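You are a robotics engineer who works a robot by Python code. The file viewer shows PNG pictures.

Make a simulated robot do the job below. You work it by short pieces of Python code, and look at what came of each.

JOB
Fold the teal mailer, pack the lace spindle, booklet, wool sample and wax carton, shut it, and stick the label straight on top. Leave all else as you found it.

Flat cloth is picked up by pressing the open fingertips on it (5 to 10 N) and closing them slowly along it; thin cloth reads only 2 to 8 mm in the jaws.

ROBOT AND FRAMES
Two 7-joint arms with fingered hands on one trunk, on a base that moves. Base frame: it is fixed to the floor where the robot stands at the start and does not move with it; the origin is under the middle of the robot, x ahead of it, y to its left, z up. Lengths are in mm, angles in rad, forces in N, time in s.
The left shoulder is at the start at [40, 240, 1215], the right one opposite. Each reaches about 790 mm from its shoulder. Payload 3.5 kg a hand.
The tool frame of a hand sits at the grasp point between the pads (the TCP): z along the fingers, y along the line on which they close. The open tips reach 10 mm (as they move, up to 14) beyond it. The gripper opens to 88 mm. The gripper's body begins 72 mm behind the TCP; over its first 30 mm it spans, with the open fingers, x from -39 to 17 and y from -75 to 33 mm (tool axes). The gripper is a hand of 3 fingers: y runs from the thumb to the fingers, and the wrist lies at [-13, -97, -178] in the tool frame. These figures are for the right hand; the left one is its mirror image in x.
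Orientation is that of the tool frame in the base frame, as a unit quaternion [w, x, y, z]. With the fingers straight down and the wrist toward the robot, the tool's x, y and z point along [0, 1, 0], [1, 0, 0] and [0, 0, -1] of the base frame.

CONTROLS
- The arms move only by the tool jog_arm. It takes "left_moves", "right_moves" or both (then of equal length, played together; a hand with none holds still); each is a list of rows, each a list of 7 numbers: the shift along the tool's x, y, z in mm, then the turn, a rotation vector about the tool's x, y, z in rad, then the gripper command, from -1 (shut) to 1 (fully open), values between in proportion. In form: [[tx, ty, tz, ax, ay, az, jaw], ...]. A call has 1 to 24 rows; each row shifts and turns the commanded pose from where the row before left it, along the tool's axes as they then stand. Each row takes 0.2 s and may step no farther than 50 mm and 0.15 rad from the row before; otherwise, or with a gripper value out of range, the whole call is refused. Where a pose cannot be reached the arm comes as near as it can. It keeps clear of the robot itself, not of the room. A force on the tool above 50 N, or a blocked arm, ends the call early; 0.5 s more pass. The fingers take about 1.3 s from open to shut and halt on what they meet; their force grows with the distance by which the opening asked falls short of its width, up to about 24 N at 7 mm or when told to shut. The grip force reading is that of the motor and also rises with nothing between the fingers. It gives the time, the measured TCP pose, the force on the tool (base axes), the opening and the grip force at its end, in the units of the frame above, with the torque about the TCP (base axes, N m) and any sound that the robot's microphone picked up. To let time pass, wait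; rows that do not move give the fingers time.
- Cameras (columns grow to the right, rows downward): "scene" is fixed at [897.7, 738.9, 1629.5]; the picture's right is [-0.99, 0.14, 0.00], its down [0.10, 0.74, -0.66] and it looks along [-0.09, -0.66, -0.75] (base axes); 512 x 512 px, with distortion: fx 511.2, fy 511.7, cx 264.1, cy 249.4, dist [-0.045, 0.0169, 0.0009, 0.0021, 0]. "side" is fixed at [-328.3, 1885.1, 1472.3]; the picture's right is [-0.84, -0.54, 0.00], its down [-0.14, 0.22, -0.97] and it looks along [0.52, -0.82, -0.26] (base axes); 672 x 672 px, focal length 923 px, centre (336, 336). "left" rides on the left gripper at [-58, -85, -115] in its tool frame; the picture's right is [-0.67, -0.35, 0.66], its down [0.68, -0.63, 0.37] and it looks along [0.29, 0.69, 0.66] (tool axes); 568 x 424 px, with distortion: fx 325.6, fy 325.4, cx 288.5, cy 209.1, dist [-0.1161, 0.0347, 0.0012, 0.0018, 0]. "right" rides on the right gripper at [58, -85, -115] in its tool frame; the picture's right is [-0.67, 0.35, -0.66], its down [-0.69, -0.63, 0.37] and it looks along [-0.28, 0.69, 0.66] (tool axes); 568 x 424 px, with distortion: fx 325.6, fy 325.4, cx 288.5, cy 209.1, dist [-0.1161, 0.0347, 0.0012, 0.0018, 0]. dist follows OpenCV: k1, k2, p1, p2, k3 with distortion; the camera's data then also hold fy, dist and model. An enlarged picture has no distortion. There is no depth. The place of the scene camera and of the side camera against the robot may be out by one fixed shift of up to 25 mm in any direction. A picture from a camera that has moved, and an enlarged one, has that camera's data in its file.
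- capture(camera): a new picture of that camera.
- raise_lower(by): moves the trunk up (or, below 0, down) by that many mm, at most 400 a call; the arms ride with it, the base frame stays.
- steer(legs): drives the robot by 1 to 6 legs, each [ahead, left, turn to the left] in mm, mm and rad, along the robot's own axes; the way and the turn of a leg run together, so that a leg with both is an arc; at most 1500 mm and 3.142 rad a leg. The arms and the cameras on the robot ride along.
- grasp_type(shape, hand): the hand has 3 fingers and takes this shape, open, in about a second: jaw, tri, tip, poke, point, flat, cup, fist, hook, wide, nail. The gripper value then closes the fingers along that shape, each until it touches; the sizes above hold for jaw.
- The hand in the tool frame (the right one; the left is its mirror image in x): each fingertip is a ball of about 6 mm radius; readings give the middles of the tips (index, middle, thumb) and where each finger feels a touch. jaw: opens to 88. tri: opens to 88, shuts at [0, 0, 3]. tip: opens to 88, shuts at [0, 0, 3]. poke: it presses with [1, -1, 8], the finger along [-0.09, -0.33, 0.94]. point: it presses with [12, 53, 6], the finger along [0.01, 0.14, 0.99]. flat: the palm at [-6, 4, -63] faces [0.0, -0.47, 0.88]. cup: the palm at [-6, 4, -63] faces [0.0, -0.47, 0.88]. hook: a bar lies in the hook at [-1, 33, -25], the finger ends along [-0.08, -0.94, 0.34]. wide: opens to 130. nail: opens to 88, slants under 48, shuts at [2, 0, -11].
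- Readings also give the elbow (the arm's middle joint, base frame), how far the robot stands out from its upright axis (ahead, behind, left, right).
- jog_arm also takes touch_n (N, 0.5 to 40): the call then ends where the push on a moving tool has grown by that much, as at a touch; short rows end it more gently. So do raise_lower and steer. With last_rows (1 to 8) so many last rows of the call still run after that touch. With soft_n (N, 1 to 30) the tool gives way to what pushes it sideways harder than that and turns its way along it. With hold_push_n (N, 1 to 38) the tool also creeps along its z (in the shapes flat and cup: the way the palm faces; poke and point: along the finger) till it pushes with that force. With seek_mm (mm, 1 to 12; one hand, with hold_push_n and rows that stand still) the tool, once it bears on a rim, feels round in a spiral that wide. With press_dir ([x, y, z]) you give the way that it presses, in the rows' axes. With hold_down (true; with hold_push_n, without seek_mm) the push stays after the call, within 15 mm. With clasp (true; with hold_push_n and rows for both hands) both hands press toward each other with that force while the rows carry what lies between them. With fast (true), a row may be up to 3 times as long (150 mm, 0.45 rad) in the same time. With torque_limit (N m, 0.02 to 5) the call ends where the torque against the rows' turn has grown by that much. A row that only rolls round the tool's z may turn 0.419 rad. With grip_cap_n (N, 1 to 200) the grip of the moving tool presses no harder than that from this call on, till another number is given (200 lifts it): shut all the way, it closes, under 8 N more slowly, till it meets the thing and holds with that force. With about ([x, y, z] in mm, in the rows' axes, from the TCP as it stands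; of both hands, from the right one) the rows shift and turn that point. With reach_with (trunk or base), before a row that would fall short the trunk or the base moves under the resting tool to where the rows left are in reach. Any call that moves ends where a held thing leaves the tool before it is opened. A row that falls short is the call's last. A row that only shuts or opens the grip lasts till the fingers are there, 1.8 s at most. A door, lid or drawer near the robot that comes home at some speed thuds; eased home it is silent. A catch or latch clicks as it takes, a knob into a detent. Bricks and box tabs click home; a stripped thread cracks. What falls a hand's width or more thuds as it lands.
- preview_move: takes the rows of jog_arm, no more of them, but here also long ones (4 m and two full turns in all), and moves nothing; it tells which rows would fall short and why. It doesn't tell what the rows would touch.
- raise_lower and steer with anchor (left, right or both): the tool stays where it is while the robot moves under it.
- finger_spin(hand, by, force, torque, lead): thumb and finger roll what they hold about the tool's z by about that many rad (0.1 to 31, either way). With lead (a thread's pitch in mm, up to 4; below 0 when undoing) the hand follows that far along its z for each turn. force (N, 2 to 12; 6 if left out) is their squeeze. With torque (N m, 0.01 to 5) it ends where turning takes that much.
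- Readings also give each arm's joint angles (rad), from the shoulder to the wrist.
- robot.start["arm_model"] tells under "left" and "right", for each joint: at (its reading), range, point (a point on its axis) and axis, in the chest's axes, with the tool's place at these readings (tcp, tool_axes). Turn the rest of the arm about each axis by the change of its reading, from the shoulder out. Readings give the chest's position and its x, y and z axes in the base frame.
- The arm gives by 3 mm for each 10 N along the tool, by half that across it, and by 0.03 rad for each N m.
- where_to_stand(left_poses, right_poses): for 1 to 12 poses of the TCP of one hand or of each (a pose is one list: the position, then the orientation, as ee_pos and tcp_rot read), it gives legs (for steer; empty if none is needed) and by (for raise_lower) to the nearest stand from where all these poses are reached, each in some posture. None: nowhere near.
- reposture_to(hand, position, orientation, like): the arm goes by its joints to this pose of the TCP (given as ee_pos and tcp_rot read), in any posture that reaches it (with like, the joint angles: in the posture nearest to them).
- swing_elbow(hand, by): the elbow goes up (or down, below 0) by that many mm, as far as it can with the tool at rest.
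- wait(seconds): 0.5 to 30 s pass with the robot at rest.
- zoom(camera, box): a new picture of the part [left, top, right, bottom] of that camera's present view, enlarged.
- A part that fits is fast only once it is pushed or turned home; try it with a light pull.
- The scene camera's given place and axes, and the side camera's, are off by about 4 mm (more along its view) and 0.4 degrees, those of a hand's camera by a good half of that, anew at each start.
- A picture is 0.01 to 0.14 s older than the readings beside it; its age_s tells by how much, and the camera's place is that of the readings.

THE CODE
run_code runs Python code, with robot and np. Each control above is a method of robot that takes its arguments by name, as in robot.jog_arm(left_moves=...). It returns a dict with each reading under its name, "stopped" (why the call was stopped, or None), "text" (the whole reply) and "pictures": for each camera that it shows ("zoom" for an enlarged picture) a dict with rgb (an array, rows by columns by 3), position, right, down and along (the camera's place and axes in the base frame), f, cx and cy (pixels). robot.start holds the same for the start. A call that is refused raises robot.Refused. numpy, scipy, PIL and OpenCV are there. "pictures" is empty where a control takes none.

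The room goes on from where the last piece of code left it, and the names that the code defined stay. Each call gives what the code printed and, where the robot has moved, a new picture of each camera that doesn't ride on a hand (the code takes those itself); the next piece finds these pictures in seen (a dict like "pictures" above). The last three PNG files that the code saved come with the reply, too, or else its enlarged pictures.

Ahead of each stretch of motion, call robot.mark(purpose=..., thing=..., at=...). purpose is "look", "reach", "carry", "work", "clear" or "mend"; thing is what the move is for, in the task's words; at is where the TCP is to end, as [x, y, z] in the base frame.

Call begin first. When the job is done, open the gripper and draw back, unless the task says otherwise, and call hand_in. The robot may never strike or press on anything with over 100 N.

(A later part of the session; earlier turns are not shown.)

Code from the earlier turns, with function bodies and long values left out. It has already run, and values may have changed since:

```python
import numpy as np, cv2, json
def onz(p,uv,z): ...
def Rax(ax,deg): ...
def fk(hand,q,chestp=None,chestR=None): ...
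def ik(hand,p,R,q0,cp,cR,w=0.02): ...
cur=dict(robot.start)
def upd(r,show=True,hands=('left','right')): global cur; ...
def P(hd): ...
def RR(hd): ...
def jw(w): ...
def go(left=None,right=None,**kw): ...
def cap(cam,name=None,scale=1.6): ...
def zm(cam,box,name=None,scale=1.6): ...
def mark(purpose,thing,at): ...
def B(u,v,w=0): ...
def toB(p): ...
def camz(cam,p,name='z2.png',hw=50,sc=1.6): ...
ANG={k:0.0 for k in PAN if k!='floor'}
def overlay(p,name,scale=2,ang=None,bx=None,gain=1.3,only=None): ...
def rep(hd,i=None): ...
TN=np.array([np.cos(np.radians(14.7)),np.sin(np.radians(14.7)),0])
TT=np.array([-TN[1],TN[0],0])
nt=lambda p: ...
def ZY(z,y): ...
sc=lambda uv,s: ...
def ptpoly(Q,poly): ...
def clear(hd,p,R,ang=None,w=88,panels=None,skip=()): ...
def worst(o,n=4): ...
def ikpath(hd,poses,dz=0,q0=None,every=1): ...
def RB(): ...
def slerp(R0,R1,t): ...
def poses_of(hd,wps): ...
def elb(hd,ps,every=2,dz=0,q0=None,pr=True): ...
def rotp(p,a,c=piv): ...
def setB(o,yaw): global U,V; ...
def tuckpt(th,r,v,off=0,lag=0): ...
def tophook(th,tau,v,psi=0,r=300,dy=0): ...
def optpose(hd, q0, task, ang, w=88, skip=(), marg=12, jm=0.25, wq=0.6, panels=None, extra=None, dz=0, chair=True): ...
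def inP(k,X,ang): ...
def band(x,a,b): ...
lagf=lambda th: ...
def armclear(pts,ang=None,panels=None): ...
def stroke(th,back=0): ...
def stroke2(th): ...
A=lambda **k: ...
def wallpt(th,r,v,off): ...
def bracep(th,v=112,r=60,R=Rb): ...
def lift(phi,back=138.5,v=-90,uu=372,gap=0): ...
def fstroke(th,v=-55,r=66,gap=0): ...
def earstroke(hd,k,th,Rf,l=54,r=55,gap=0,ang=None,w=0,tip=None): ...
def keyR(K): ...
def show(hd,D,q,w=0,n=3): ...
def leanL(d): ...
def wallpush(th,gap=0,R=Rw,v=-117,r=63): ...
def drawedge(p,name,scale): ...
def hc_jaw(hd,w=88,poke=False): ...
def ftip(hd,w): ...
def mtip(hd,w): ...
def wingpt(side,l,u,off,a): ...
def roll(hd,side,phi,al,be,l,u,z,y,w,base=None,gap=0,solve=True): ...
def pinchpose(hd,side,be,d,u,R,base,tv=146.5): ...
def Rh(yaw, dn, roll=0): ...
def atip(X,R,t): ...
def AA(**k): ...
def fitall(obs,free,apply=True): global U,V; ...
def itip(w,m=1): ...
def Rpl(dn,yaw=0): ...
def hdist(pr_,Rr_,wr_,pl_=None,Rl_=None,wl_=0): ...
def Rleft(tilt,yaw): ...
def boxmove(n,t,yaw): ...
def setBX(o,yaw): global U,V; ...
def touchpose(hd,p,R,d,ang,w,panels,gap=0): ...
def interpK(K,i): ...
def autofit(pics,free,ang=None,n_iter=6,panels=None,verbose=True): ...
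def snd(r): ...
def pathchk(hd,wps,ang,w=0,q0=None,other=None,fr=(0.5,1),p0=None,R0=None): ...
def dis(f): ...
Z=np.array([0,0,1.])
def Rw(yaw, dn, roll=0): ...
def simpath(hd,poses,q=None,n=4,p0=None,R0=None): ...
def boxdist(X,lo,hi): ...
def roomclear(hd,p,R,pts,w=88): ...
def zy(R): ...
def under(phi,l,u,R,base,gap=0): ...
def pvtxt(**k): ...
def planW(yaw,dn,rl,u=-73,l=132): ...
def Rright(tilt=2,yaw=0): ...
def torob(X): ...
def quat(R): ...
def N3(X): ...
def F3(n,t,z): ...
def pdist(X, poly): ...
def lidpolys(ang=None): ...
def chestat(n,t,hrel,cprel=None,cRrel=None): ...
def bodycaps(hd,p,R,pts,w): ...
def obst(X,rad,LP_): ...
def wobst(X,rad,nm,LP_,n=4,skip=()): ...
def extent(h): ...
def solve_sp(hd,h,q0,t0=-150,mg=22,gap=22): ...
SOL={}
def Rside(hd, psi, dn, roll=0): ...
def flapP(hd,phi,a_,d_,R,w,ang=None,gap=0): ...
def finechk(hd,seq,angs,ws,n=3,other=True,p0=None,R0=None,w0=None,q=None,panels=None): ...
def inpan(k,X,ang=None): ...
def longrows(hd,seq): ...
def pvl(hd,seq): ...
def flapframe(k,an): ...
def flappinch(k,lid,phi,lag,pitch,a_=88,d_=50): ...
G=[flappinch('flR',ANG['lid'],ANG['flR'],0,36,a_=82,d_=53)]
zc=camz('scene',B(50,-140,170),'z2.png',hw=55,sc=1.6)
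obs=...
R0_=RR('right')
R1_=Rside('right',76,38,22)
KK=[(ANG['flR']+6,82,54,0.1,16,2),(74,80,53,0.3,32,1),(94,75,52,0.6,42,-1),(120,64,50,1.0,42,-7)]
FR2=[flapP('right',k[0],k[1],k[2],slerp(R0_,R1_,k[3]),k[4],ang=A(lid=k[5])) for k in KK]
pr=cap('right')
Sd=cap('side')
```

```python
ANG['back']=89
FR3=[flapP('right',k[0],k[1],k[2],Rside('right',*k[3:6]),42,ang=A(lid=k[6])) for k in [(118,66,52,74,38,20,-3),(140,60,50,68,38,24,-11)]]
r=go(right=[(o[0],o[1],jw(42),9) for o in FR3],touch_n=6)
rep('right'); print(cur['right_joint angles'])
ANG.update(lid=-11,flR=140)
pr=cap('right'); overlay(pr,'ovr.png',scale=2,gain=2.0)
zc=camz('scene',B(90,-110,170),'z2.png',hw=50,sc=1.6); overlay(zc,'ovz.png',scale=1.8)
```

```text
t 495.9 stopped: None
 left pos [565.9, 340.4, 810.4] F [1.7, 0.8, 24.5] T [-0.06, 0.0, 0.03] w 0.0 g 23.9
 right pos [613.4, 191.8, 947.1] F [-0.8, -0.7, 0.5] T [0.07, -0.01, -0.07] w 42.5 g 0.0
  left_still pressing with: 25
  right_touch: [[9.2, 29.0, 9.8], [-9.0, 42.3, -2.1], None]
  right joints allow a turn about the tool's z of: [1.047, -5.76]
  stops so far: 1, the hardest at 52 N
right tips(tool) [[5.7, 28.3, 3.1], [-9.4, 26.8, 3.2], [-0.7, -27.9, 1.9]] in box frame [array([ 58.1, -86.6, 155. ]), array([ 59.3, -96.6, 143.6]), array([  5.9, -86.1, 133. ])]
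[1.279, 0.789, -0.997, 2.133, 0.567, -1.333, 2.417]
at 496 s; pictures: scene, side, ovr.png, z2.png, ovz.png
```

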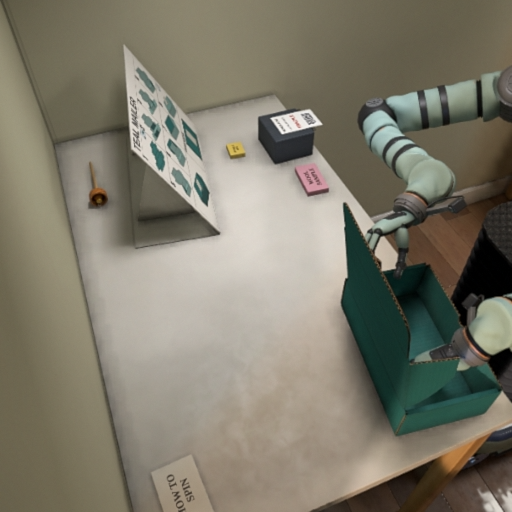

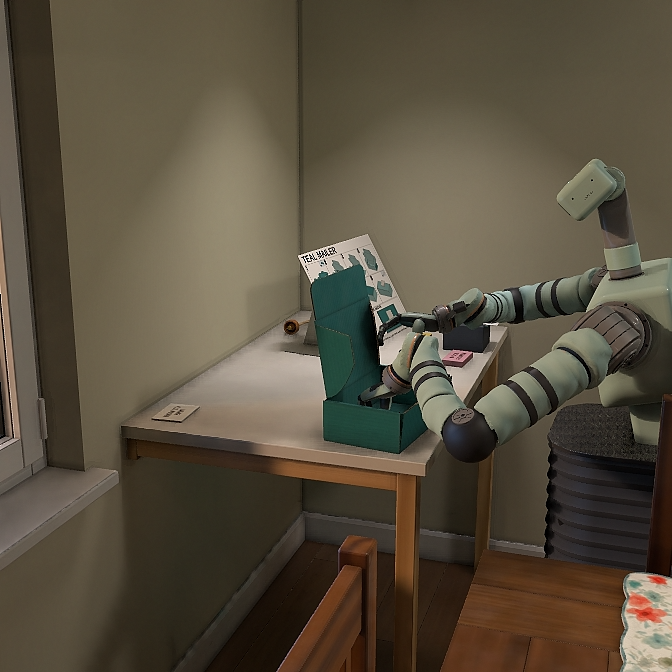

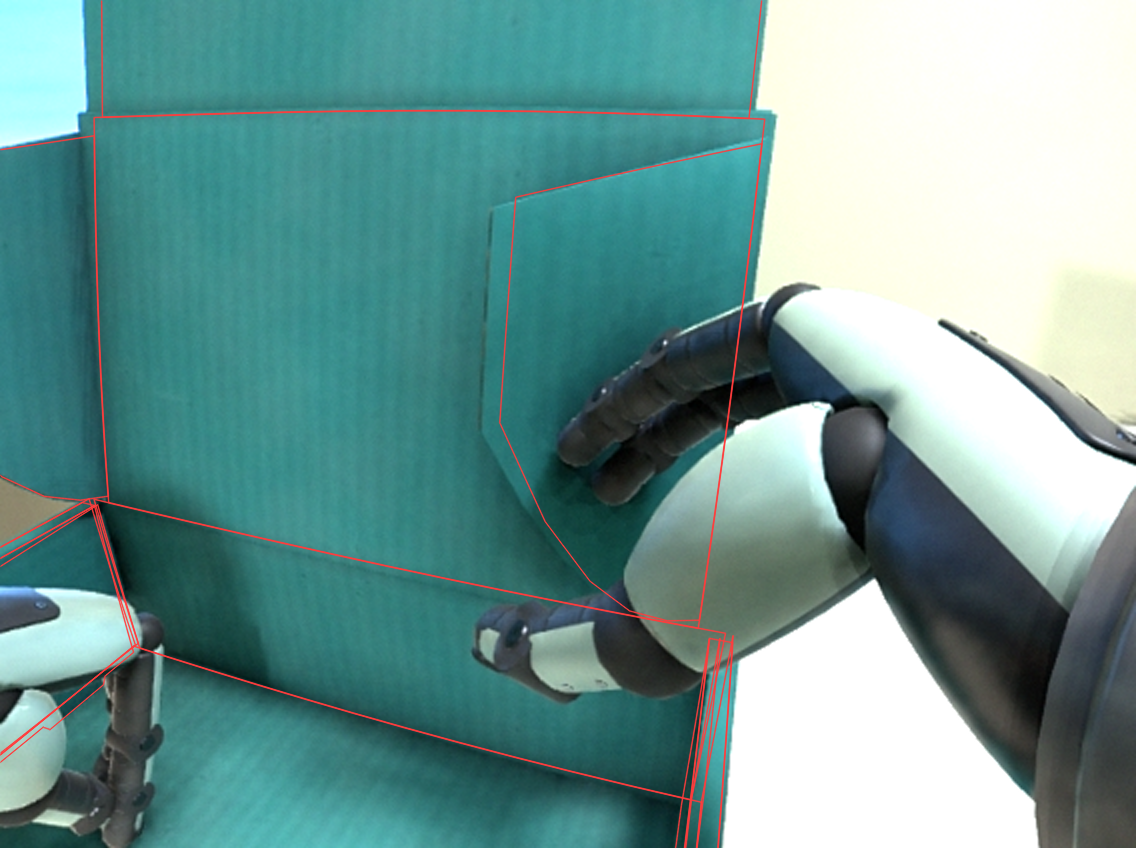

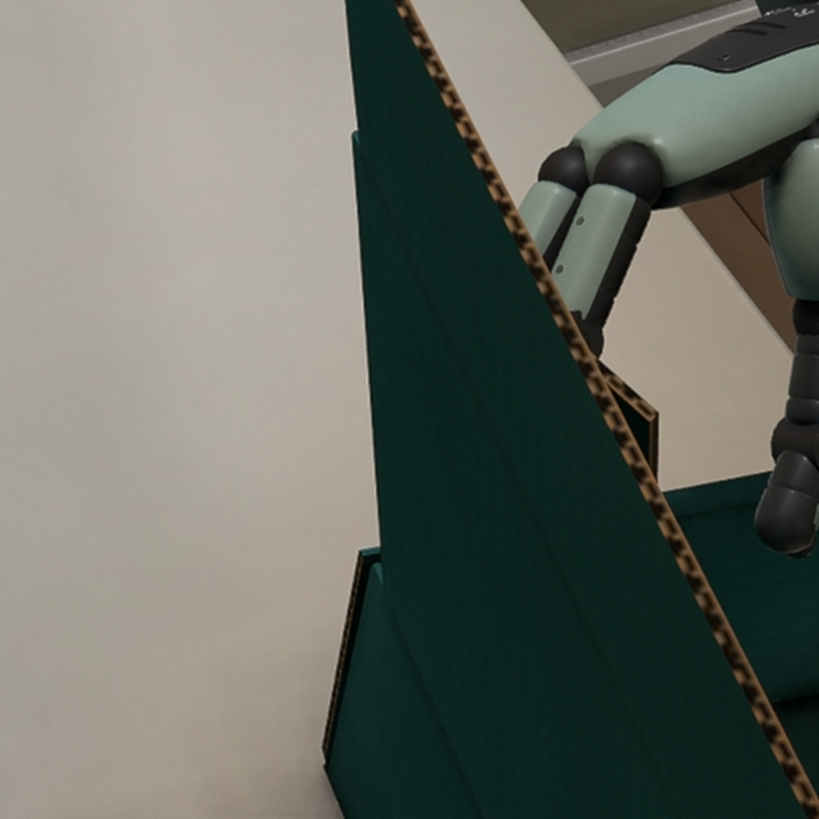

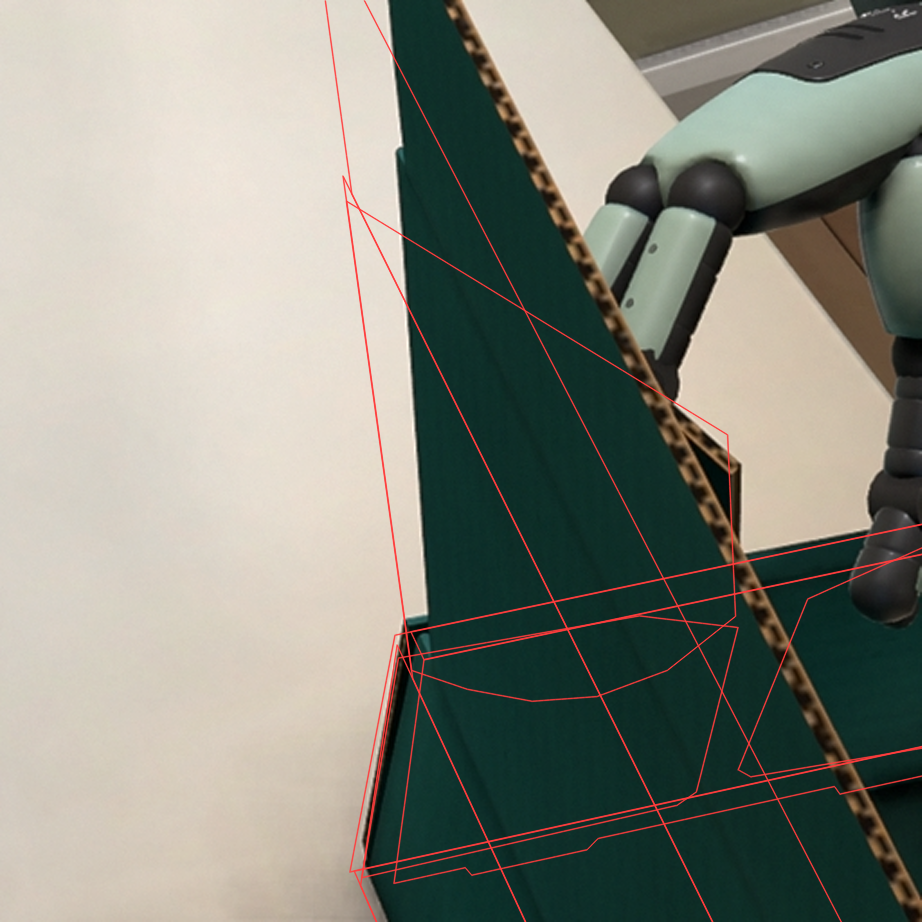

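```python
FR4=[flapP('right',k[0],k[1],k[2],Rside('right',*k[3:6]),42,ang=A(lid=k[6])) for k in [(160,57,49,59,38,26,-12),(176,56,49,54,38,27,-15.5)]]
r=go(right=[(o[0],o[1],jw(42),7) for o in FR4],touch_n=5)
rep('right'); print(cur['right_joint angles'])
ANG.update(lid=-16,flR=173)
zc=camz('scene',B(105,-100,170),'z2.png',hw=45,sc=1.6); overlay(zc,'ovz.png',scale=1.8)
```

```text
t 497.9 stopped: None
 left pos [565.9, 340.4, 810.4] F [2.3, 0.5, 25.1] T [-0.06, 0.0, -0.02] w 0.0 g 24.2
 right pos [640.3, 212.9, 936.4] F [-0.3, -1.8, 1.1] T [-0.03, -0.05, -0.07] w 42.1 g 0.0
  left_still pressing with: 25
  right_touch: [None, [-12.8, 31.2, 7.5], None]
  right joints allow a turn about the tool's z of: [1.047, -5.934]
  stops so far: 1, the hardest at 52 N
right tips(tool) [[4.9, 27.0, 2.6], [-9.1, 26.1, 3.2], [-0.7, -27.9, 1.9]] in box frame [array([ 85.7, -75.2, 144.6]), array([ 85.8, -84.5, 134.1]), array([ 37.1, -63.2, 121.3])]
[1.288, 0.588, -1.007, 1.991, 0.492, -1.627, 2.553]
at 498 s; pictures: scene, side, z2.png, ovz.png
```

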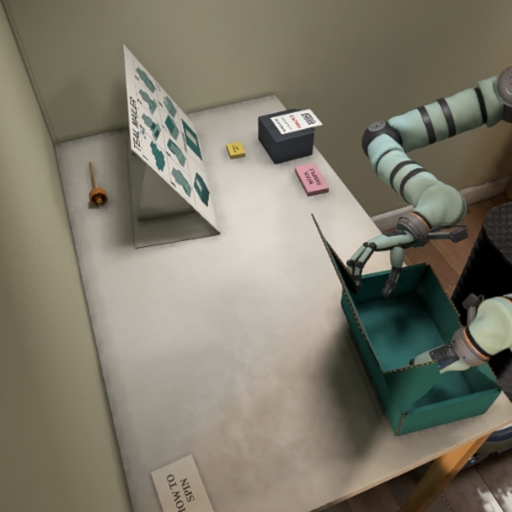

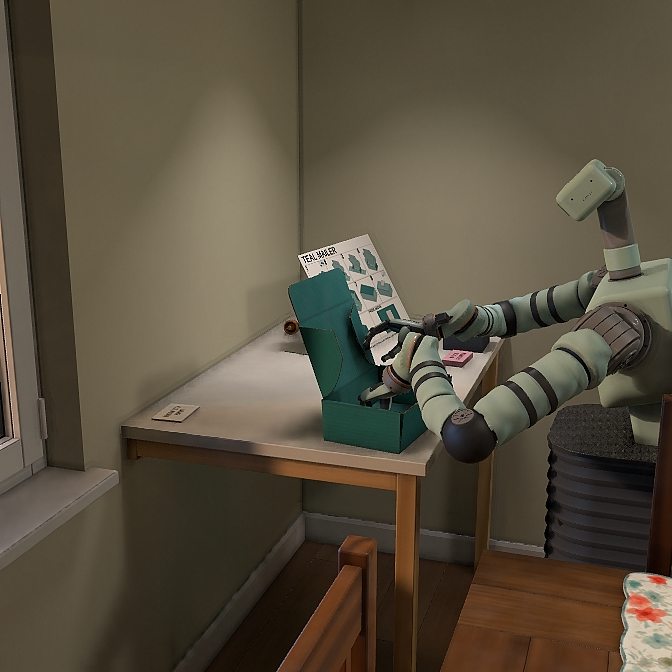

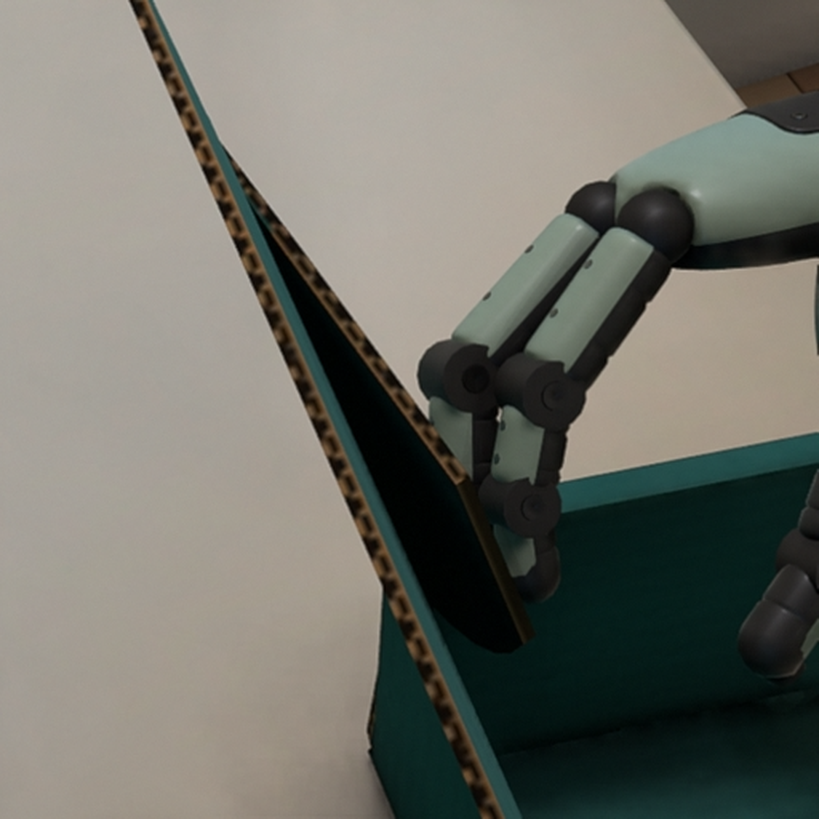

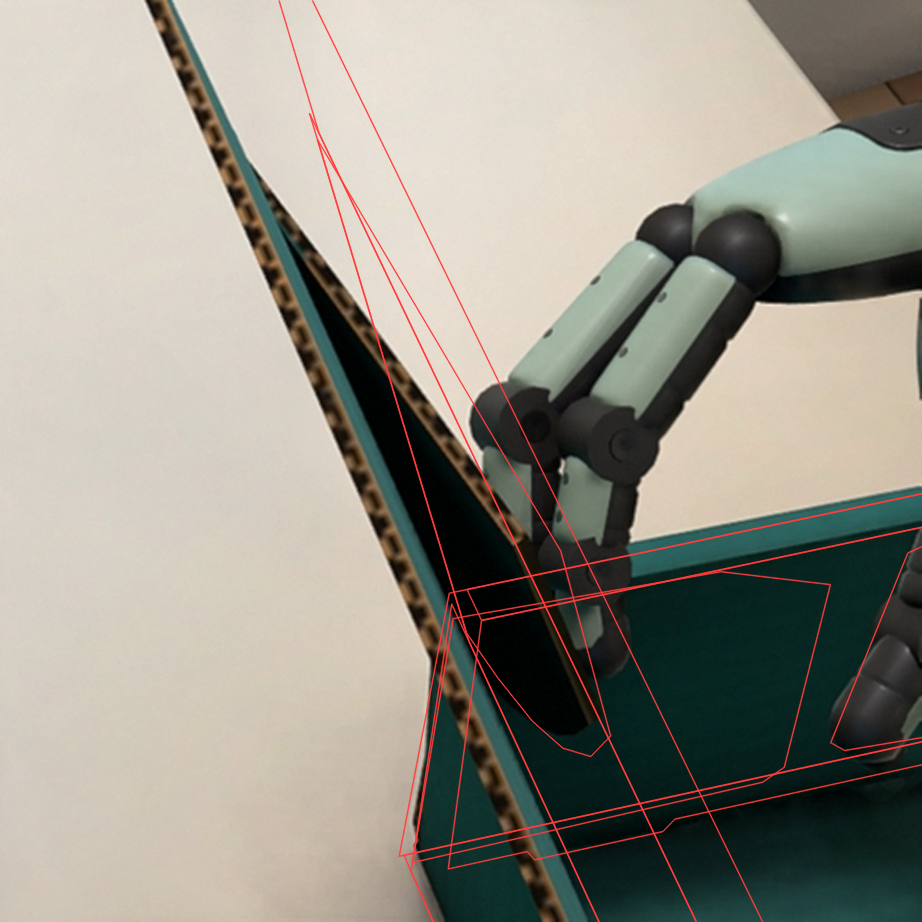

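```python
b=zm('scene',[412,60,512,260],'z2.png',1.8)
print(b['rgb'].shape)
Sc=cap('scene')
for uv in [(503,196),(511,185),(420,215),(480,198)]:
    print(uv,N3(onz(Sc,uv,0)))
ANGp=A(lid=-8,flL=89,flR=89,back=87)
LP0=lidpolys(ANGp)
for h,t0 in ((-55,-200),(-65,-170),(-75,-130)):
    SOL[h]=solve_sp('left',h,np.array([0.2,1.2,0.1,1.2,1.8,-0.55,1.2]),t0=t0)
```

```text
(512, 512, 3)
(503, 196) [-691.3 -770.6    0. ]
(511, 185) [-781.7 -820.2    0. ]
(420, 215) [-245.5 -809.9    0. ]
(480, 198) [-578.5 -800.4    0. ]
left -55 cost 54.3 base 264 -202 tau 70 y [ 0.96 -0.11 -0.25] [ 0.89  1.12 -0.63  0.87  2.25 -0.41  0.76] sh [ 518. -142. 1057.] elb [ 806. -144.  962.] wr [1020. -324.  899.] [('m1/table', 6.9), ('i1/wall', 14.3), ('i2/wall', 15.3), ('m1/wall', 15.9)]
left -65 cost 27.3 base 277 -146 tau 67 y [ 0.95 -0.1  -0.28] [ 0.67  1.2  -0.37  0.96  1.88 -0.46  1.13] sh [ 536. -128. 1055.] elb [ 824. -131.  960.] wr [1024. -330.  910.] [('m1/table', 7.3), ('i1/wall', 14.2), ('i2/wall', 15.2), ('m1/wall', 16.3)]
left -75 cost 20.0 base 293 -96 tau 64 y [ 0.95 -0.1  -0.29] [ 0.41  1.24 -0.08  1.04  1.67 -0.53  1.35] sh [ 552. -118. 1053.] elb [ 839. -121.  958.] wr [1026. -335.  919.] [('m1/table', 8.6), ('i1/wall', 14.4), ('i2/wall', 15.4), ('m1/wall', 16.4)]
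at 498 s; pictures: z2.png
```

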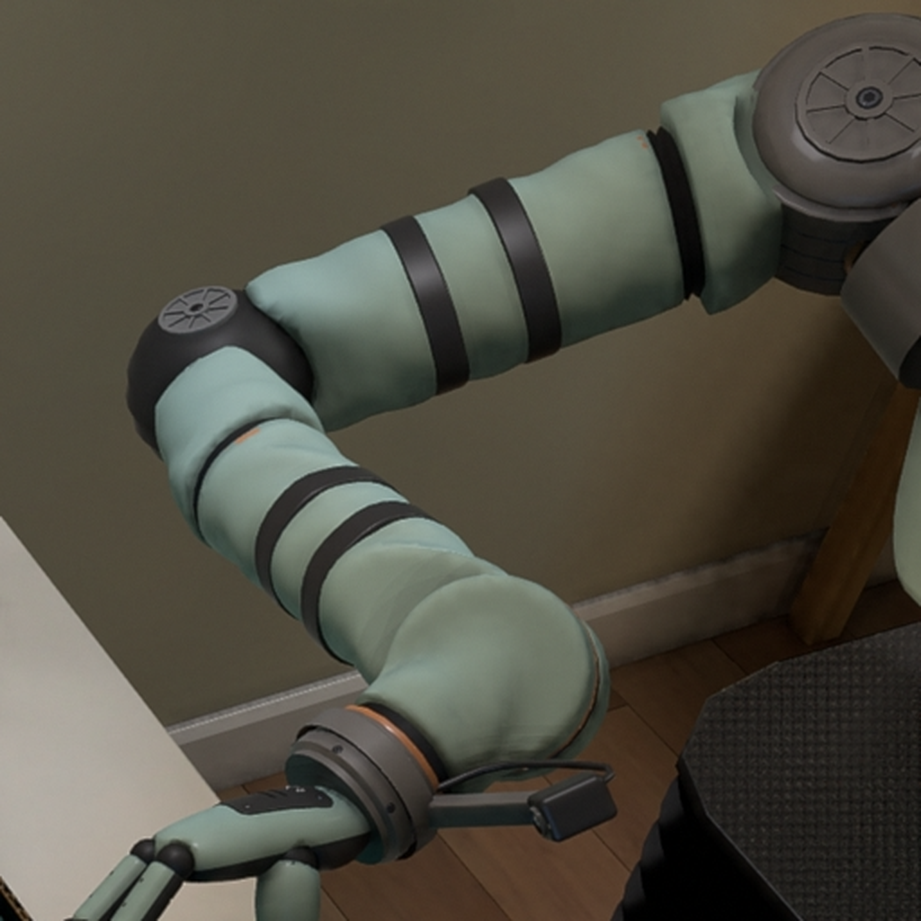

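```python
rep('right')
pR=P('right'); R0_=RR('right'); du=B(1,0,0)-B(0,0,0)
Rpark=Rax(Z,8)@ZY(np.array([0,0,-1.]),np.array([1.,0,0]))
r=go(right=[(pR+du*7-Z*2,R0_,jw(42),7)],touch_n=5)
mark('clear','teal mailer: right lid flap',B(-30,-105,138))
r=go(right=[(B(15,-85,135),slerp(R0_,Rpark,0.1),jw(42),14),(B(-30,-105,138),slerp(R0_,Rpark,0.3),jw(42),20)])
r=robot.wait(seconds=0.5); upd(r)
rep('right')
ANG.update(lid=-6,flR=88,back=87)
pr=cap('right'); overlay(pr,'ovr.png',scale=2,gain=1.6)
zc=camz('scene',B(70,-110,170),'z2.png',hw=55,sc=1.6); overlay(zc,'ovz.png',scale=1.8)
```

```text
right tips(tool) [[4.9, 27.0, 2.6], [-9.1, 26.1, 3.2], [-0.7, -27.9, 1.9]] in box frame [array([ 85.7, -75.2, 144.6]), array([ 85.8, -84.5, 134.1]), array([ 37.1, -63.2, 121.3])]
t 498.8 stopped: None
 left pos [565.8, 340.4, 810.4] F [3.4, 0.3, 24.6] T [-0.05, 0.02, 0.01] w 0.0 g 23.9
 right pos [646.1, 214.6, 934.3] F [-3.3, 0.3, 1.3] T [0.01, -0.02, -0.01] w 41.8 g 0.0
  left_still pressing with: 25
  right_touch: [None, [-12.1, 31.4, 7.2], None]
  right joints allow a turn about the tool's z of: [1.047, -5.934]
  stops so far: 1, the hardest at 52 N
t 501.2 stopped: None
 left pos [565.9, 340.4, 810.4] F [1.8, 0.6, 25.8] T [-0.04, 0.05, 0.05] w 0.0 g 24.3
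 right pos [557.1, 167.9, 938.7] F [0.1, 0.2, -0.2] T [0.0, 0.03, -0.01] w 41.5 g 0.0
  left_still pressing with: 25
  right joints allow a turn about the tool's z of: [0.349, -5.061]
  stops so far: 1, the hardest at 52 N
t 501.7 stopped: None
 left pos [565.9, 340.4, 810.4] F [1.7, 0.0, 24.8] T [-0.06, 0.02, 0.02] w 0.0 g 24.2
 right pos [557.1, 168.0, 938.7] F [0.1, 0.7, -0.5] T [-0.01, -0.01, 0.0] w 41.5 g 0.0
  left_mean force: [1.71, 0.37, 25.4]
  left_still pressing with: 25
  right_mean force: [0.21, 0.07, 0.04]
  stops so far: 1, the hardest at 52 N
right tips(tool) [[5.8, 26.7, 3.5], [-8.9, 27.5, 2.7], [-0.7, -27.9, 1.9]] in box frame [array([  -1. , -104.7,  143.2]), array([  -0.6, -117.8,  136.4]), array([ -52.9, -101. ,  125.4])]
at 502 s; pictures: scene, side, ovr.png, z2.png, ovz.png
```

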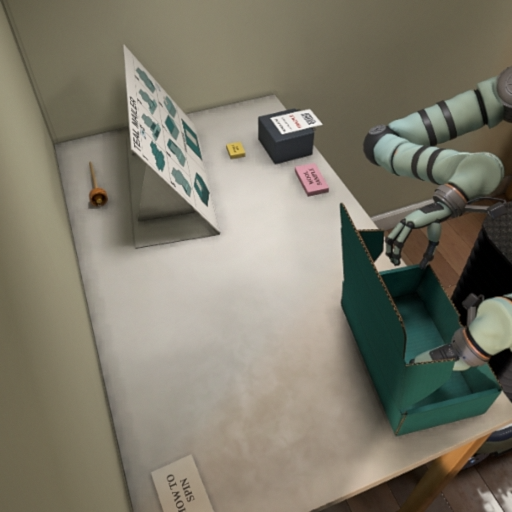

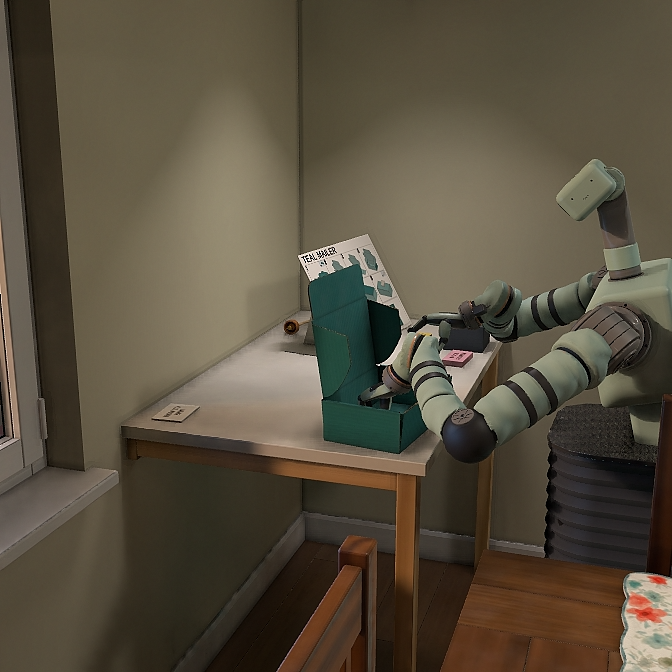

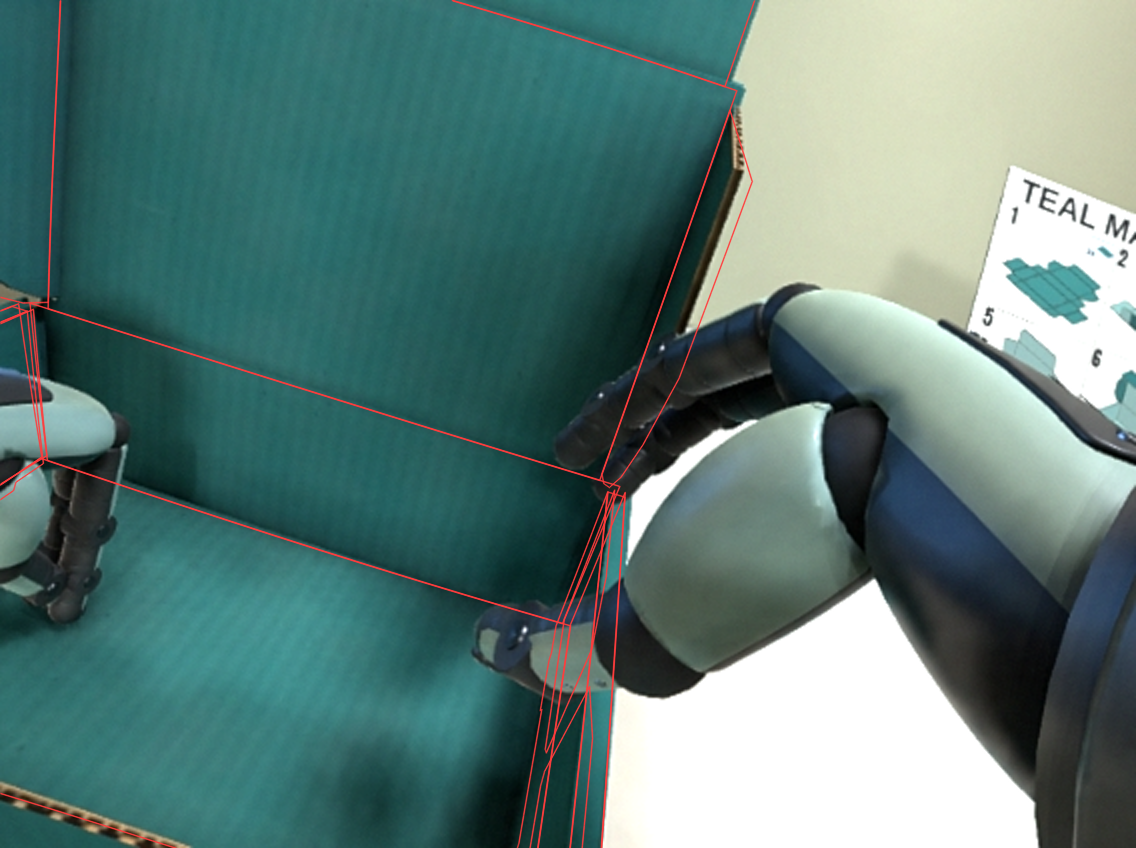

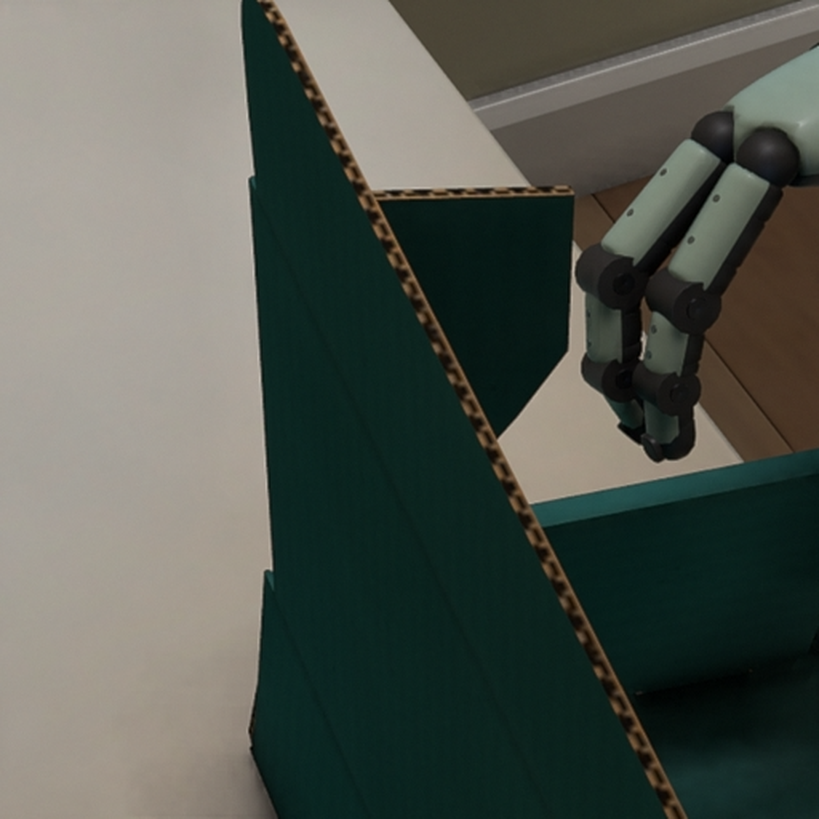

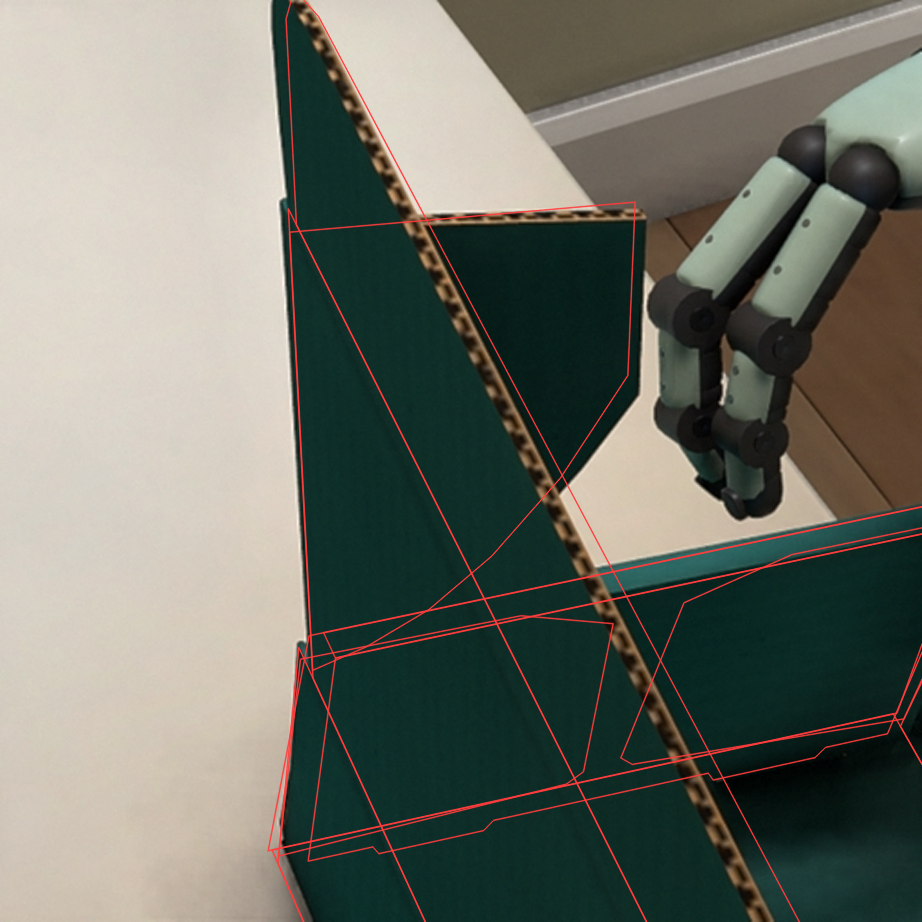

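```python
ANG.update(lid=-6,flR=91,back=86)
TB=np.c_[TN,TT,Z]   # table axes as columns
def Rsp(tau,rho,skew=0):
    R=ZY(np.array([0,0,-1.]),np.array([1.,0,0]))      # in table axes: vertical, y=+n
    R=Rax(np.array([1.,0,0]),-tau)@R                   # fingers toward -t
    R=Rax(np.array([0,1.,0]),rho)@R                    # roll about the spindle's axis: fingers low
    return TB@Rax(Z,-skew)@R
print((TB.T@Rsp(66,17,6)).round(2))
def simtrip(hd,steps,q=None,LP_=None,w=60,n=4,spin=None,verbose=True,b0=None,p0=None,R0=None):
    # steps: (name,(n,t,h) base or None,(p,R) or None=ride along)
    q=np.array(cur[hd+'_joint angles']) if q is None else q
    x,y,h=cur['robot x, y, heading']; b0=np.r_[nt(np.array([x,y,0]))[:2],np.degrees(h)-14.7] if b0 is None else np.array(b0,float)
    p0=P(hd) if p0 is None else p0; R0=RR(hd) if R0 is None else R0
    LP_=lidpolys() if LP_ is None else LP_
    for name,b1,pr_ in steps:
        b1=b0 if b1 is None else np.array(b1,float); best={}; em=0
        for s in np.linspace(0,1,n+1)[1:]:
            bb=b0+(b1-b0)*s; cp,cR=chestat(*bb)
            if pr_ is None: p,R,pts=fk(hd,q,cp,cR)
            else:
                p=p0+(pr_[0]-p0)*s; R=slerp(R0,pr_[1],s); q,e1,e2,pts=ik(hd,p,R,q,cp,cR); em=max(em,e1)
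            X,rad,nm=bodycaps(hd,p,R,pts,w)
            if spin is not None:
                X=np.vstack([X]+[p+R@(spin*d) for d in (0,40,80,120,168)]); rad=np.r_[rad,22,5,5,5,3]; nm=nm+['whorl']+['shaft']*4
            for k,v in obst(X,rad,LP_).items():
                for i,x_ in enumerate(v):
                    key=(nm[i],k); best[key]=min(best.get(key,1e9),x_)
        if verbose:
            g=lambda ks:worst({k:v for k,v in best.items() if k[1] in ks},1)[0]
            print(name,'e',round(em),q.round(2),'tcp',N3(p).round(),'elb',N3(pts[3]).round(),'wr',N3(pts[5]).round(),'|',g(('card','rib')),g(('wall',)),g(('table','plate')),g(('lid','tuck','flL','flR','back','front','sL','sR')))
        b0,p0,R0=b1,p,R
    return q,b0,p0,R0
RG=Rsp(66,17,5); pG=F3(1079.7,-511,824.5)-RG@np.array([0,0,3.])
for tname,tp in (('i',[-5,27.5,3]),('m',[9,27.5,3]),('t',[0,-27.5,2.5])): print(tname,(N3(pG+RG@np.array(tp))-np.array([1079.7,-511,821.8])).round(1))
S1=(285,-185,-70)
steps=[('up',None,(B(-10,55,125),RR('left'))),('H0',None,(F3(590,-100,930),Rsp(5,8))),
       ('anch',(40,-205,-70),(F3(590,-100,930),Rsp(5,8))),('ext',None,(F3(820,-255,880),Rsp(5,26))),
       ('drive',S1,None),('A2',None,(F3(1068,-340,868),Rsp(38,24,2))),('A1',None,(F3(1078,-435,842),Rsp(62,18,4))),('G',None,(pG,RG))]
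o=simtrip('left',steps)
```

```text
[[-0.22  0.95 -0.21]
 [ 0.43 -0.1  -0.9 ]
 [-0.87 -0.29 -0.39]]
i [27.4 -4.4 -1. ]
m [ 24.1   1.6 -13.2]
t [-26.1   2.7  10.9]
up e 0 [ 1.2   1.05 -0.61  2.13  1.61 -2.    1.69] tcp [620. 179. 928.] elb [ 425.  454. 1003.] wr [ 525.  205. 1106.] | ('i2/card', 498.4) ('m1/wall', 469.2) ('m3/table', 30.5) ('m1/back', 33.0)
H0 e 0 [ 1.71  0.31 -1.    1.55  1.7  -2.18  2.29] tcp [ 590. -100.  930.] elb [ 499.  205. 1044.] wr [ 519.  -72. 1118.] | ('i2/card', 309.5) ('m1/wall', 486.2) ('m3/table', 114.8) ('m1/flR', -2.2)
anch e 34 [-0.92  2.55 -1.58  2.34  1.13  1.92  0.63] tcp [ 590. -100.  930.] elb [ 548. -272. 1198.] wr [ 508.   -7. 1095.] | ('i2/card', 309.5) ('m1/wall', 506.5) ('m3/table', 114.8) ('p2/flR', 55.6)
ext e 48 [-0.38  2.31 -0.75  1.2  -0.21  0.94  2.98] tcp [ 820. -255.  880.] elb [ 555. -205. 1210.] wr [ 810. -227. 1081.] | ('i2/card', 44.1) ('p1/wall', 266.7) ('m3/table', 54.3) ('wrist/flR', -3.9)
drive e 0 [-0.38  2.31 -0.75  1.2  -0.21  0.94  2.98] tcp [1065. -235.  880.] elb [ 800. -185. 1210.] wr [1055. -207. 1081.] | ('cam/card', 13.3) ('p1/wall', 21.8) ('m3/table', 54.3) ('sh/flR', 120.2)
A2 e 0 [-0.21  2.17 -0.69  1.32  0.27  0.64  2.98] tcp [1068. -340.  868.] elb [ 810. -153. 1191.] wr [1038. -219. 1028.] | ('cam/card', 34.6) ('p1/wall', 21.8) ('m3/table', 39.6) ('upper/tuck', 100.8)
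A1 e 0 [-0.01  1.77 -0.45  1.32  0.45  0.25  2.83] tcp [1078. -435.  842.] elb [ 834. -110. 1094.] wr [1020. -268.  941.] | ('cam/card', 35.2) ('i1/wall', 18.4) ('m3/table', 15.5) ('upper/tuck', 65.3)
G e 0 [ 0.54  1.6  -0.84  1.2   0.27  0.16  2.98] tcp [1080. -508.  826.] elb [ 845. -152. 1047.] wr [1020. -335.  912.] | ('fore/card', 7.6) ('i1/wall', 16.3) ('m3/table', -0.4) ('upper/tuck', 72.8)
at 502 s; pictures: none, as the robot has not moved
```

```python
Rup=RR('left')
steps=[('up',None,(B(-30,50,135),Rup)),('arc',(50,-205,-24),None)]
q,b0,p1,R1=simtrip('left',steps)
S1=(285,-185,-70)
steps2=[('anch',(50,-205,-70),(p1,R1)),('ext',None,(F3(828,-260,870),Rsp(8,26))),
       ('drive',S1,None),('A2',None,(F3(1068,-340,862),Rsp(40,24,2))),('A1',None,(F3(1078,-435,842),Rsp(62,18,4))),('G',None,(pG,RG))]
o=simtrip('left',steps2,q=q,b0=b0,p0=p1,R0=R1,n=6)
```

```text
up e 0 [ 1.23  1.09 -0.63  2.21  1.68 -2.04  1.78] tcp [599. 177. 938.] elb [ 424.  459. 1016.] wr [ 504.  202. 1116.] | ('i2/card', 499.9) ('m1/wall', 474.3) ('m3/table', 33.0) ('t3/front', 29.1)
arc e 0 [ 1.23  1.09 -0.63  2.21  1.68 -2.04  1.78] tcp [ 582. -252.  938.] elb [ 522.   76. 1016.] wr [ 504. -193. 1116.] | ('m3/card', 256.1) ('m1/wall', 497.0) ('m3/table', 129.0) ('p2/flR', 9.9)
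anch e 16 [-1.13  0.98  1.47  2.49  1.81 -1.51  1.33] tcp [ 582. -252.  938.] elb [ 448.   78. 1089.] wr [ 534. -194. 1126.] | ('m3/card', 256.1) ('m1/wall', 517.7) ('m3/table', 129.0) ('elbow/front', 71.0)
ext e 0 [-0.84  1.63  0.8   1.2   2.19 -1.4   1.15] tcp [ 828. -260.  870.] elb [ 577.  -70. 1108.] wr [ 817. -223. 1069.] | ('i3/card', 35.5) ('p1/wall', 258.8) ('m3/table', 43.9) ('fore/flR', 58.8)
drive e 0 [-0.84  1.63  0.8   1.2   2.19 -1.4   1.15] tcp [1063. -240.  870.] elb [ 812.  -50. 1108.] wr [1052. -203. 1069.] | ('cam/card', 14.8) ('p1/wall', 23.8) ('m3/table', 43.9) ('elbow/tuck', -13.4)
A2 e 0 [-0.6   1.54  0.58  1.3   2.2  -0.9   1.19] tcp [1068. -340.  862.] elb [ 813.  -42. 1072.] wr [1036. -215. 1018.] | ('cam/card', 39.3) ('p1/wall', 23.6) ('m3/table', 33.5) ('upper/tuck', 10.3)
A1 e 0 [-0.14  1.41  0.19  1.31  2.01 -0.44  1.17] tcp [1078. -435.  842.] elb [ 822.  -71. 1007.] wr [1020. -268.  941.] | ('cam/card', 38.4) ('i1/wall', 18.4) ('m3/table', 15.5) ('upper/tuck', 14.9)
G e 0 [ 0.24  1.32 -0.09  1.18  1.86 -0.4   1.23] tcp [1080. -508.  826.] elb [ 830. -128.  973.] wr [1020. -335.  912.] | ('wrist/rib', 15.0) ('i1/wall', 16.3) ('m3/table', -0.4) ('upper/flR', 42.0)
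at 502 s; pictures: none, as the robot has not moved
```

```python
WOFF=np.array([13,-97,-178.])
def byW(n,t,z,tau,rho,sk=0):
    R=Rsp(tau,rho,sk); return (F3(n,t,z)-R@WOFF,R)
RG=Rsp(64,16,4); pG=F3(1079.7,-511,825.5)-RG@np.array([0,0,3.])
SPD=RG.T@(TB@np.array([-0.018,-0.9935,-0.111]))
print(SPD.round(2),[ (N3(pG+RG@np.array(tp))-np.array([1079.7,-511,821.8])).round(1) for tp in ([-5,27.5,3],[9,27.5,3],[0,-27.5,2.5])])
for S1 in ((285,-175,-70),(291,-150,-75)):
    print(S1)
    hb=S1[2]; pre=(50,S1[1],hb); dn=S1[0]-50
    E=byW(1066,-280,1175,0,26)
    Ep=(E[0]-TN*dn,E[1])
    steps=[('up',None,(B(-30,50,140),Rup)),('arc',(90,-215,-22),None),('ext',None,Ep),('anch',pre,Ep),('drive',S1,None),
      ('A3',None,byW(1062,-272,1085,24,27)),('A2',None,byW(1046,-272,1000,47,26,0)),('A1',None,byW(1027,-272,938,61,19,2)),('G',None,(pG,RG))]
    qG,bG,_,_=simtrip('left',steps,n=5)
    print('back')
    back=[('L1',None,byW(1030,-300,955,60,19,2)),('L2',None,byW(1050,-275,1040,43,26,0)),('L3',None,byW(1064,-272,1135,18,27)),('L4',None,byW(1066,-280,1215,-10,26)),('out',(0,S1[1]+10,hb),None)]
    o=simtrip('left',back,q=qG,b0=bG,p0=pG,R0=RG,w=43,spin=SPD,n=6)
```

```text
[-0.35  0.08  0.93] [array([27.5, -4.1,  0.4]), array([ 24.4,   2.2, -11.7]), array([-26.3,   2.3,  11.5])]
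(285, -175, -70)
up e 0 [ 1.24  1.09 -0.62  2.21  1.7  -2.05  1.79] tcp [599. 177. 943.] elb [ 424.  459. 1020.] wr [ 504.  202. 1121.] | ('i2/card', 499.2) ('m1/wall', 472.6) ('m3/table', 27.6) ('t3/front', 28.0)
arc e 0 [ 1.24  1.09 -0.62  2.21  1.7  -2.05  1.79] tcp [ 624. -243.  943.] elb [ 552.   82. 1020.] wr [ 543. -187. 1121.] | ('m3/card', 225.6) ('m1/wall', 475.6) ('m3/table', 134.0) ('i1/flR', -9.3)
ext e 13 [ 1.92  0.47 -0.96  0.2   1.76 -1.86  1.1 ] tcp [ 840. -293.  972.] elb [ 549. -156. 1124.] wr [ 808. -270. 1172.] | ('i2/card', 42.1) ('p2/wall', 246.6) ('m3/table', 136.4) ('elbow/flR', 13.8)
anch e 25 [ 1.61  1.45 -0.72  0.05  1.74 -2.11  0.9 ] tcp [ 840. -293.  972.] elb [ 597. -259. 1135.] wr [ 879. -289. 1179.] | ('i2/card', 42.1) ('wrist/wall', 221.8) ('i3/plate', 145.7) ('elbow/flR', 172.8)
drive e 0 [ 1.61  1.45 -0.72  0.05  1.74 -2.11  0.9 ] tcp [1099. -297.  977.] elb [ 832. -259. 1135.] wr [1114. -289. 1179.] | ('p1/card', 10.7) ('p2/wall', -19.7) ('i3/plate', 147.3) ('sh/flR', 137.7)
A3 e 32 [ 1.29  1.39 -0.35  0.05  1.84 -1.85  0.95] tcp [1077. -356.  901.] elb [ 840. -254. 1088.] wr [1126. -282. 1088.] | ('fore/card', 23.2) ('wrist/wall', -23.6) ('m3/table', 72.2) ('sh/flR', 133.8)
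A2 e 39 [ 1.07  1.3  -0.05  0.05  1.94 -1.53  0.86] tcp [1084. -411.  857.] elb [ 842. -248. 1042.] wr [1124. -277. 1000.] | ('fore/card', 20.9) ('wrist/wall', -26.1) ('m3/table', 26.9) ('sh/flR', 130.6)
A1 e 45 [ 0.92  1.21  0.11  0.05  2.15 -1.3   0.56] tcp [1089. -436.  836.] elb [ 838. -243. 1005.] wr [1114. -268.  928.] | ('fore/card', 22.1) ('wrist/wall', -25.3) ('m3/table', 8.5) ('sh/flR', 128.4)
G e 45 [ 1.02  1.1   0.04  0.05  2.14 -1.1   0.45] tcp [1080. -508.  827.] elb [ 826. -279.  995.] wr [1093. -339.  906.] | ('fore/card', -27.4) ('wrist/wall', -17.6) ('m3/table', 1.3) ('sh/flR', 128.7)
back
L1 e 43 [ 1.02  1.21 -0.01  0.05  2.11 -1.26  0.62] tcp [1091. -463.  850.] elb [ 836. -260. 1016.] wr [1113. -300.  950.] | ('fore/card', -22.4) ('wrist/wall', -19.8) ('shaft/table', 6.6) ('sh/flR', 129.9)
L2 e 43 [ 1.18  1.34 -0.12  0.05  1.87 -1.63  0.94] tcp [1084. -406.  888.] elb [ 842. -252. 1066.] wr [1126. -283. 1044.] | ('fore/card', 4.8) ('wrist/wall', -26.6) ('shaft/table', 12.3) ('sh/flR', 130.3)
L3 e 37 [ 1.45  1.43 -0.2   0.05  1.54 -1.99  0.99] tcp [1075. -339.  944.] elb [ 837. -250. 1120.] wr [1122. -282. 1140.] | ('fore/card', 20.5) ('wrist/wall', -26.3) ('shaft/table', 12.0) ('sh/flR', 132.8)
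L4 e 27 [ 1.75  1.46 -0.32  0.05  1.13 -2.22  0.84] tcp [1075. -262. 1013.] elb [ 826. -250. 1164.] wr [1105. -286. 1220.] | ('shaft/rib', 18.0) ('wrist/wall', -17.3) ('shaft/plate', 20.0) ('sh/flR', 136.5)
out e 0 [ 1.75  1.46 -0.32  0.05  1.13 -2.22  0.84] tcp [ 810. -255. 1018.] elb [ 541. -240. 1164.] wr [ 820. -276. 1220.] | ('shaft/card', 15.7) ('p2/wall', 32.4) ('shaft/plate', 66.2) ('sh/flR', 163.2)
(291, -150, -75)
up e 0 [ 1.24  1.09 -0.62  2.21  1.7  -2.05  1.79] tcp [599. 177. 943.] elb [ 424.  459. 1020.] wr [ 504.  202. 1121.] | ('i2/card', 499.2) ('m1/wall', 472.6) ('m3/table', 27.6) ('t3/front', 28.0)
arc e 0 [ 1.24  1.09 -0.62  2.21  1.7  -2.05  1.79] tcp [ 624. -243.  943.] elb [ 552.   82. 1020.] wr [ 543. -187. 1121.] | ('m3/card', 225.6) ('m1/wall', 475.6) ('m3/table', 134.0) ('i1/flR', -9.3)
ext e 10 [ 1.92  0.47 -0.93  0.2   1.75 -1.89  1.12] tcp [ 834. -293.  972.] elb [ 548. -156. 1124.] wr [ 807. -272. 1172.] | ('i2/card', 46.8) ('p2/wall', 252.6) ('m3/table', 136.4) ('elbow/flR', 13.7)
anch e 28 [ 1.54  1.53 -0.65  0.05  1.72 -2.13  0.92] tcp [ 834. -293.  972.] elb [ 594. -258. 1135.] wr [ 876. -290. 1180.] | ('i2/card', 46.8) ('wrist/wall', 223.1) ('i3/plate', 145.6) ('elbow/flR', 173.1)
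drive e 0 [ 1.54  1.53 -0.65  0.05  1.72 -2.13  0.92] tcp [1101. -298.  978.] elb [ 835. -258. 1135.] wr [1117. -290. 1180.] | ('p1/card', 10.6) ('p2/wall', -21.6) ('i3/plate', 147.3) ('sh/flR', 133.3)
A3 e 34 [ 1.19  1.46 -0.25  0.05  1.83 -1.86  0.97] tcp [1077. -356.  901.] elb [ 844. -252. 1087.] wr [1129. -283. 1088.] | ('fore/card', 23.3) ('wrist/wall', -26.4) ('m3/table', 72.2) ('sh/flR', 128.6)
A2 e 41 [ 0.96  1.35  0.01  0.05  1.97 -1.54  0.87] tcp [1084. -411.  857.] elb [ 845. -247. 1041.] wr [1128. -278. 1000.] | ('fore/card', 21.3) ('wrist/wall', -29.1) ('m3/table', 26.9) ('sh/flR', 125.0)
A1 e 47 [ 0.82  1.26  0.14  0.05  2.22 -1.3   0.57] tcp [1089. -436.  836.] elb [ 842. -242. 1003.] wr [1117. -269.  928.] | ('fore/card', 22.7) ('wrist/wall', -28.4) ('m3/table', 8.5) ('sh/flR', 122.7)
G e 47 [ 0.94  1.15  0.04  0.05  2.22 -1.1   0.45] tcp [1080. -508.  827.] elb [ 829. -279.  993.] wr [1096. -340.  906.] | ('fore/card', -27.7) ('wrist/wall', -20.7) ('m3/table', 1.3) ('sh/flR', 123.1)
back
L1 e 45 [ 0.92  1.26 -0.    0.05  2.19 -1.26  0.63] tcp [1091. -463.  850.] elb [ 839. -260. 1014.] wr [1116. -301.  950.] | ('fore/card', -22.7) ('wrist/wall', -22.8) ('shaft/table', 6.6) ('sh/flR', 124.4)
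L2 e 45 [ 1.07  1.4  -0.11  0.05  1.96 -1.64  0.95] tcp [1084. -406.  888.] elb [ 845. -251. 1064.] wr [1130. -284. 1044.] | ('fore/card', 5.5) ('wrist/wall', -29.5) ('shaft/table', 12.3) ('sh/flR', 124.8)
L3 e 38 [ 1.36  1.5  -0.19  0.05  1.6  -2.01  1.01] tcp [1075. -339.  944.] elb [ 840. -250. 1118.] wr [1125. -283. 1140.] | ('fore/card', 20.1) ('wrist/wall', -29.2) ('shaft/table', 12.0) ('sh/flR', 127.5)
L4 e 29 [ 1.71  1.54 -0.3   0.05  1.14 -2.24  0.85] tcp [1075. -262. 1013.] elb [ 829. -249. 1164.] wr [1108. -287. 1220.] | ('shaft/rib', 18.0) ('wrist/wall', -19.9) ('shaft/plate', 20.0) ('sh/flR', 131.8)
out e 0 [ 1.71  1.54 -0.3   0.05  1.14 -2.24  0.85] tcp [ 805. -256. 1018.] elb [ 538. -239. 1164.] wr [ 817. -277. 1220.] | ('shaft/card', 16.1) ('p2/wall', 31.6) ('shaft/plate', 66.9) ('sh/flR', 159.4)
at 502 s; pictures: none, as the robot has not moved
```

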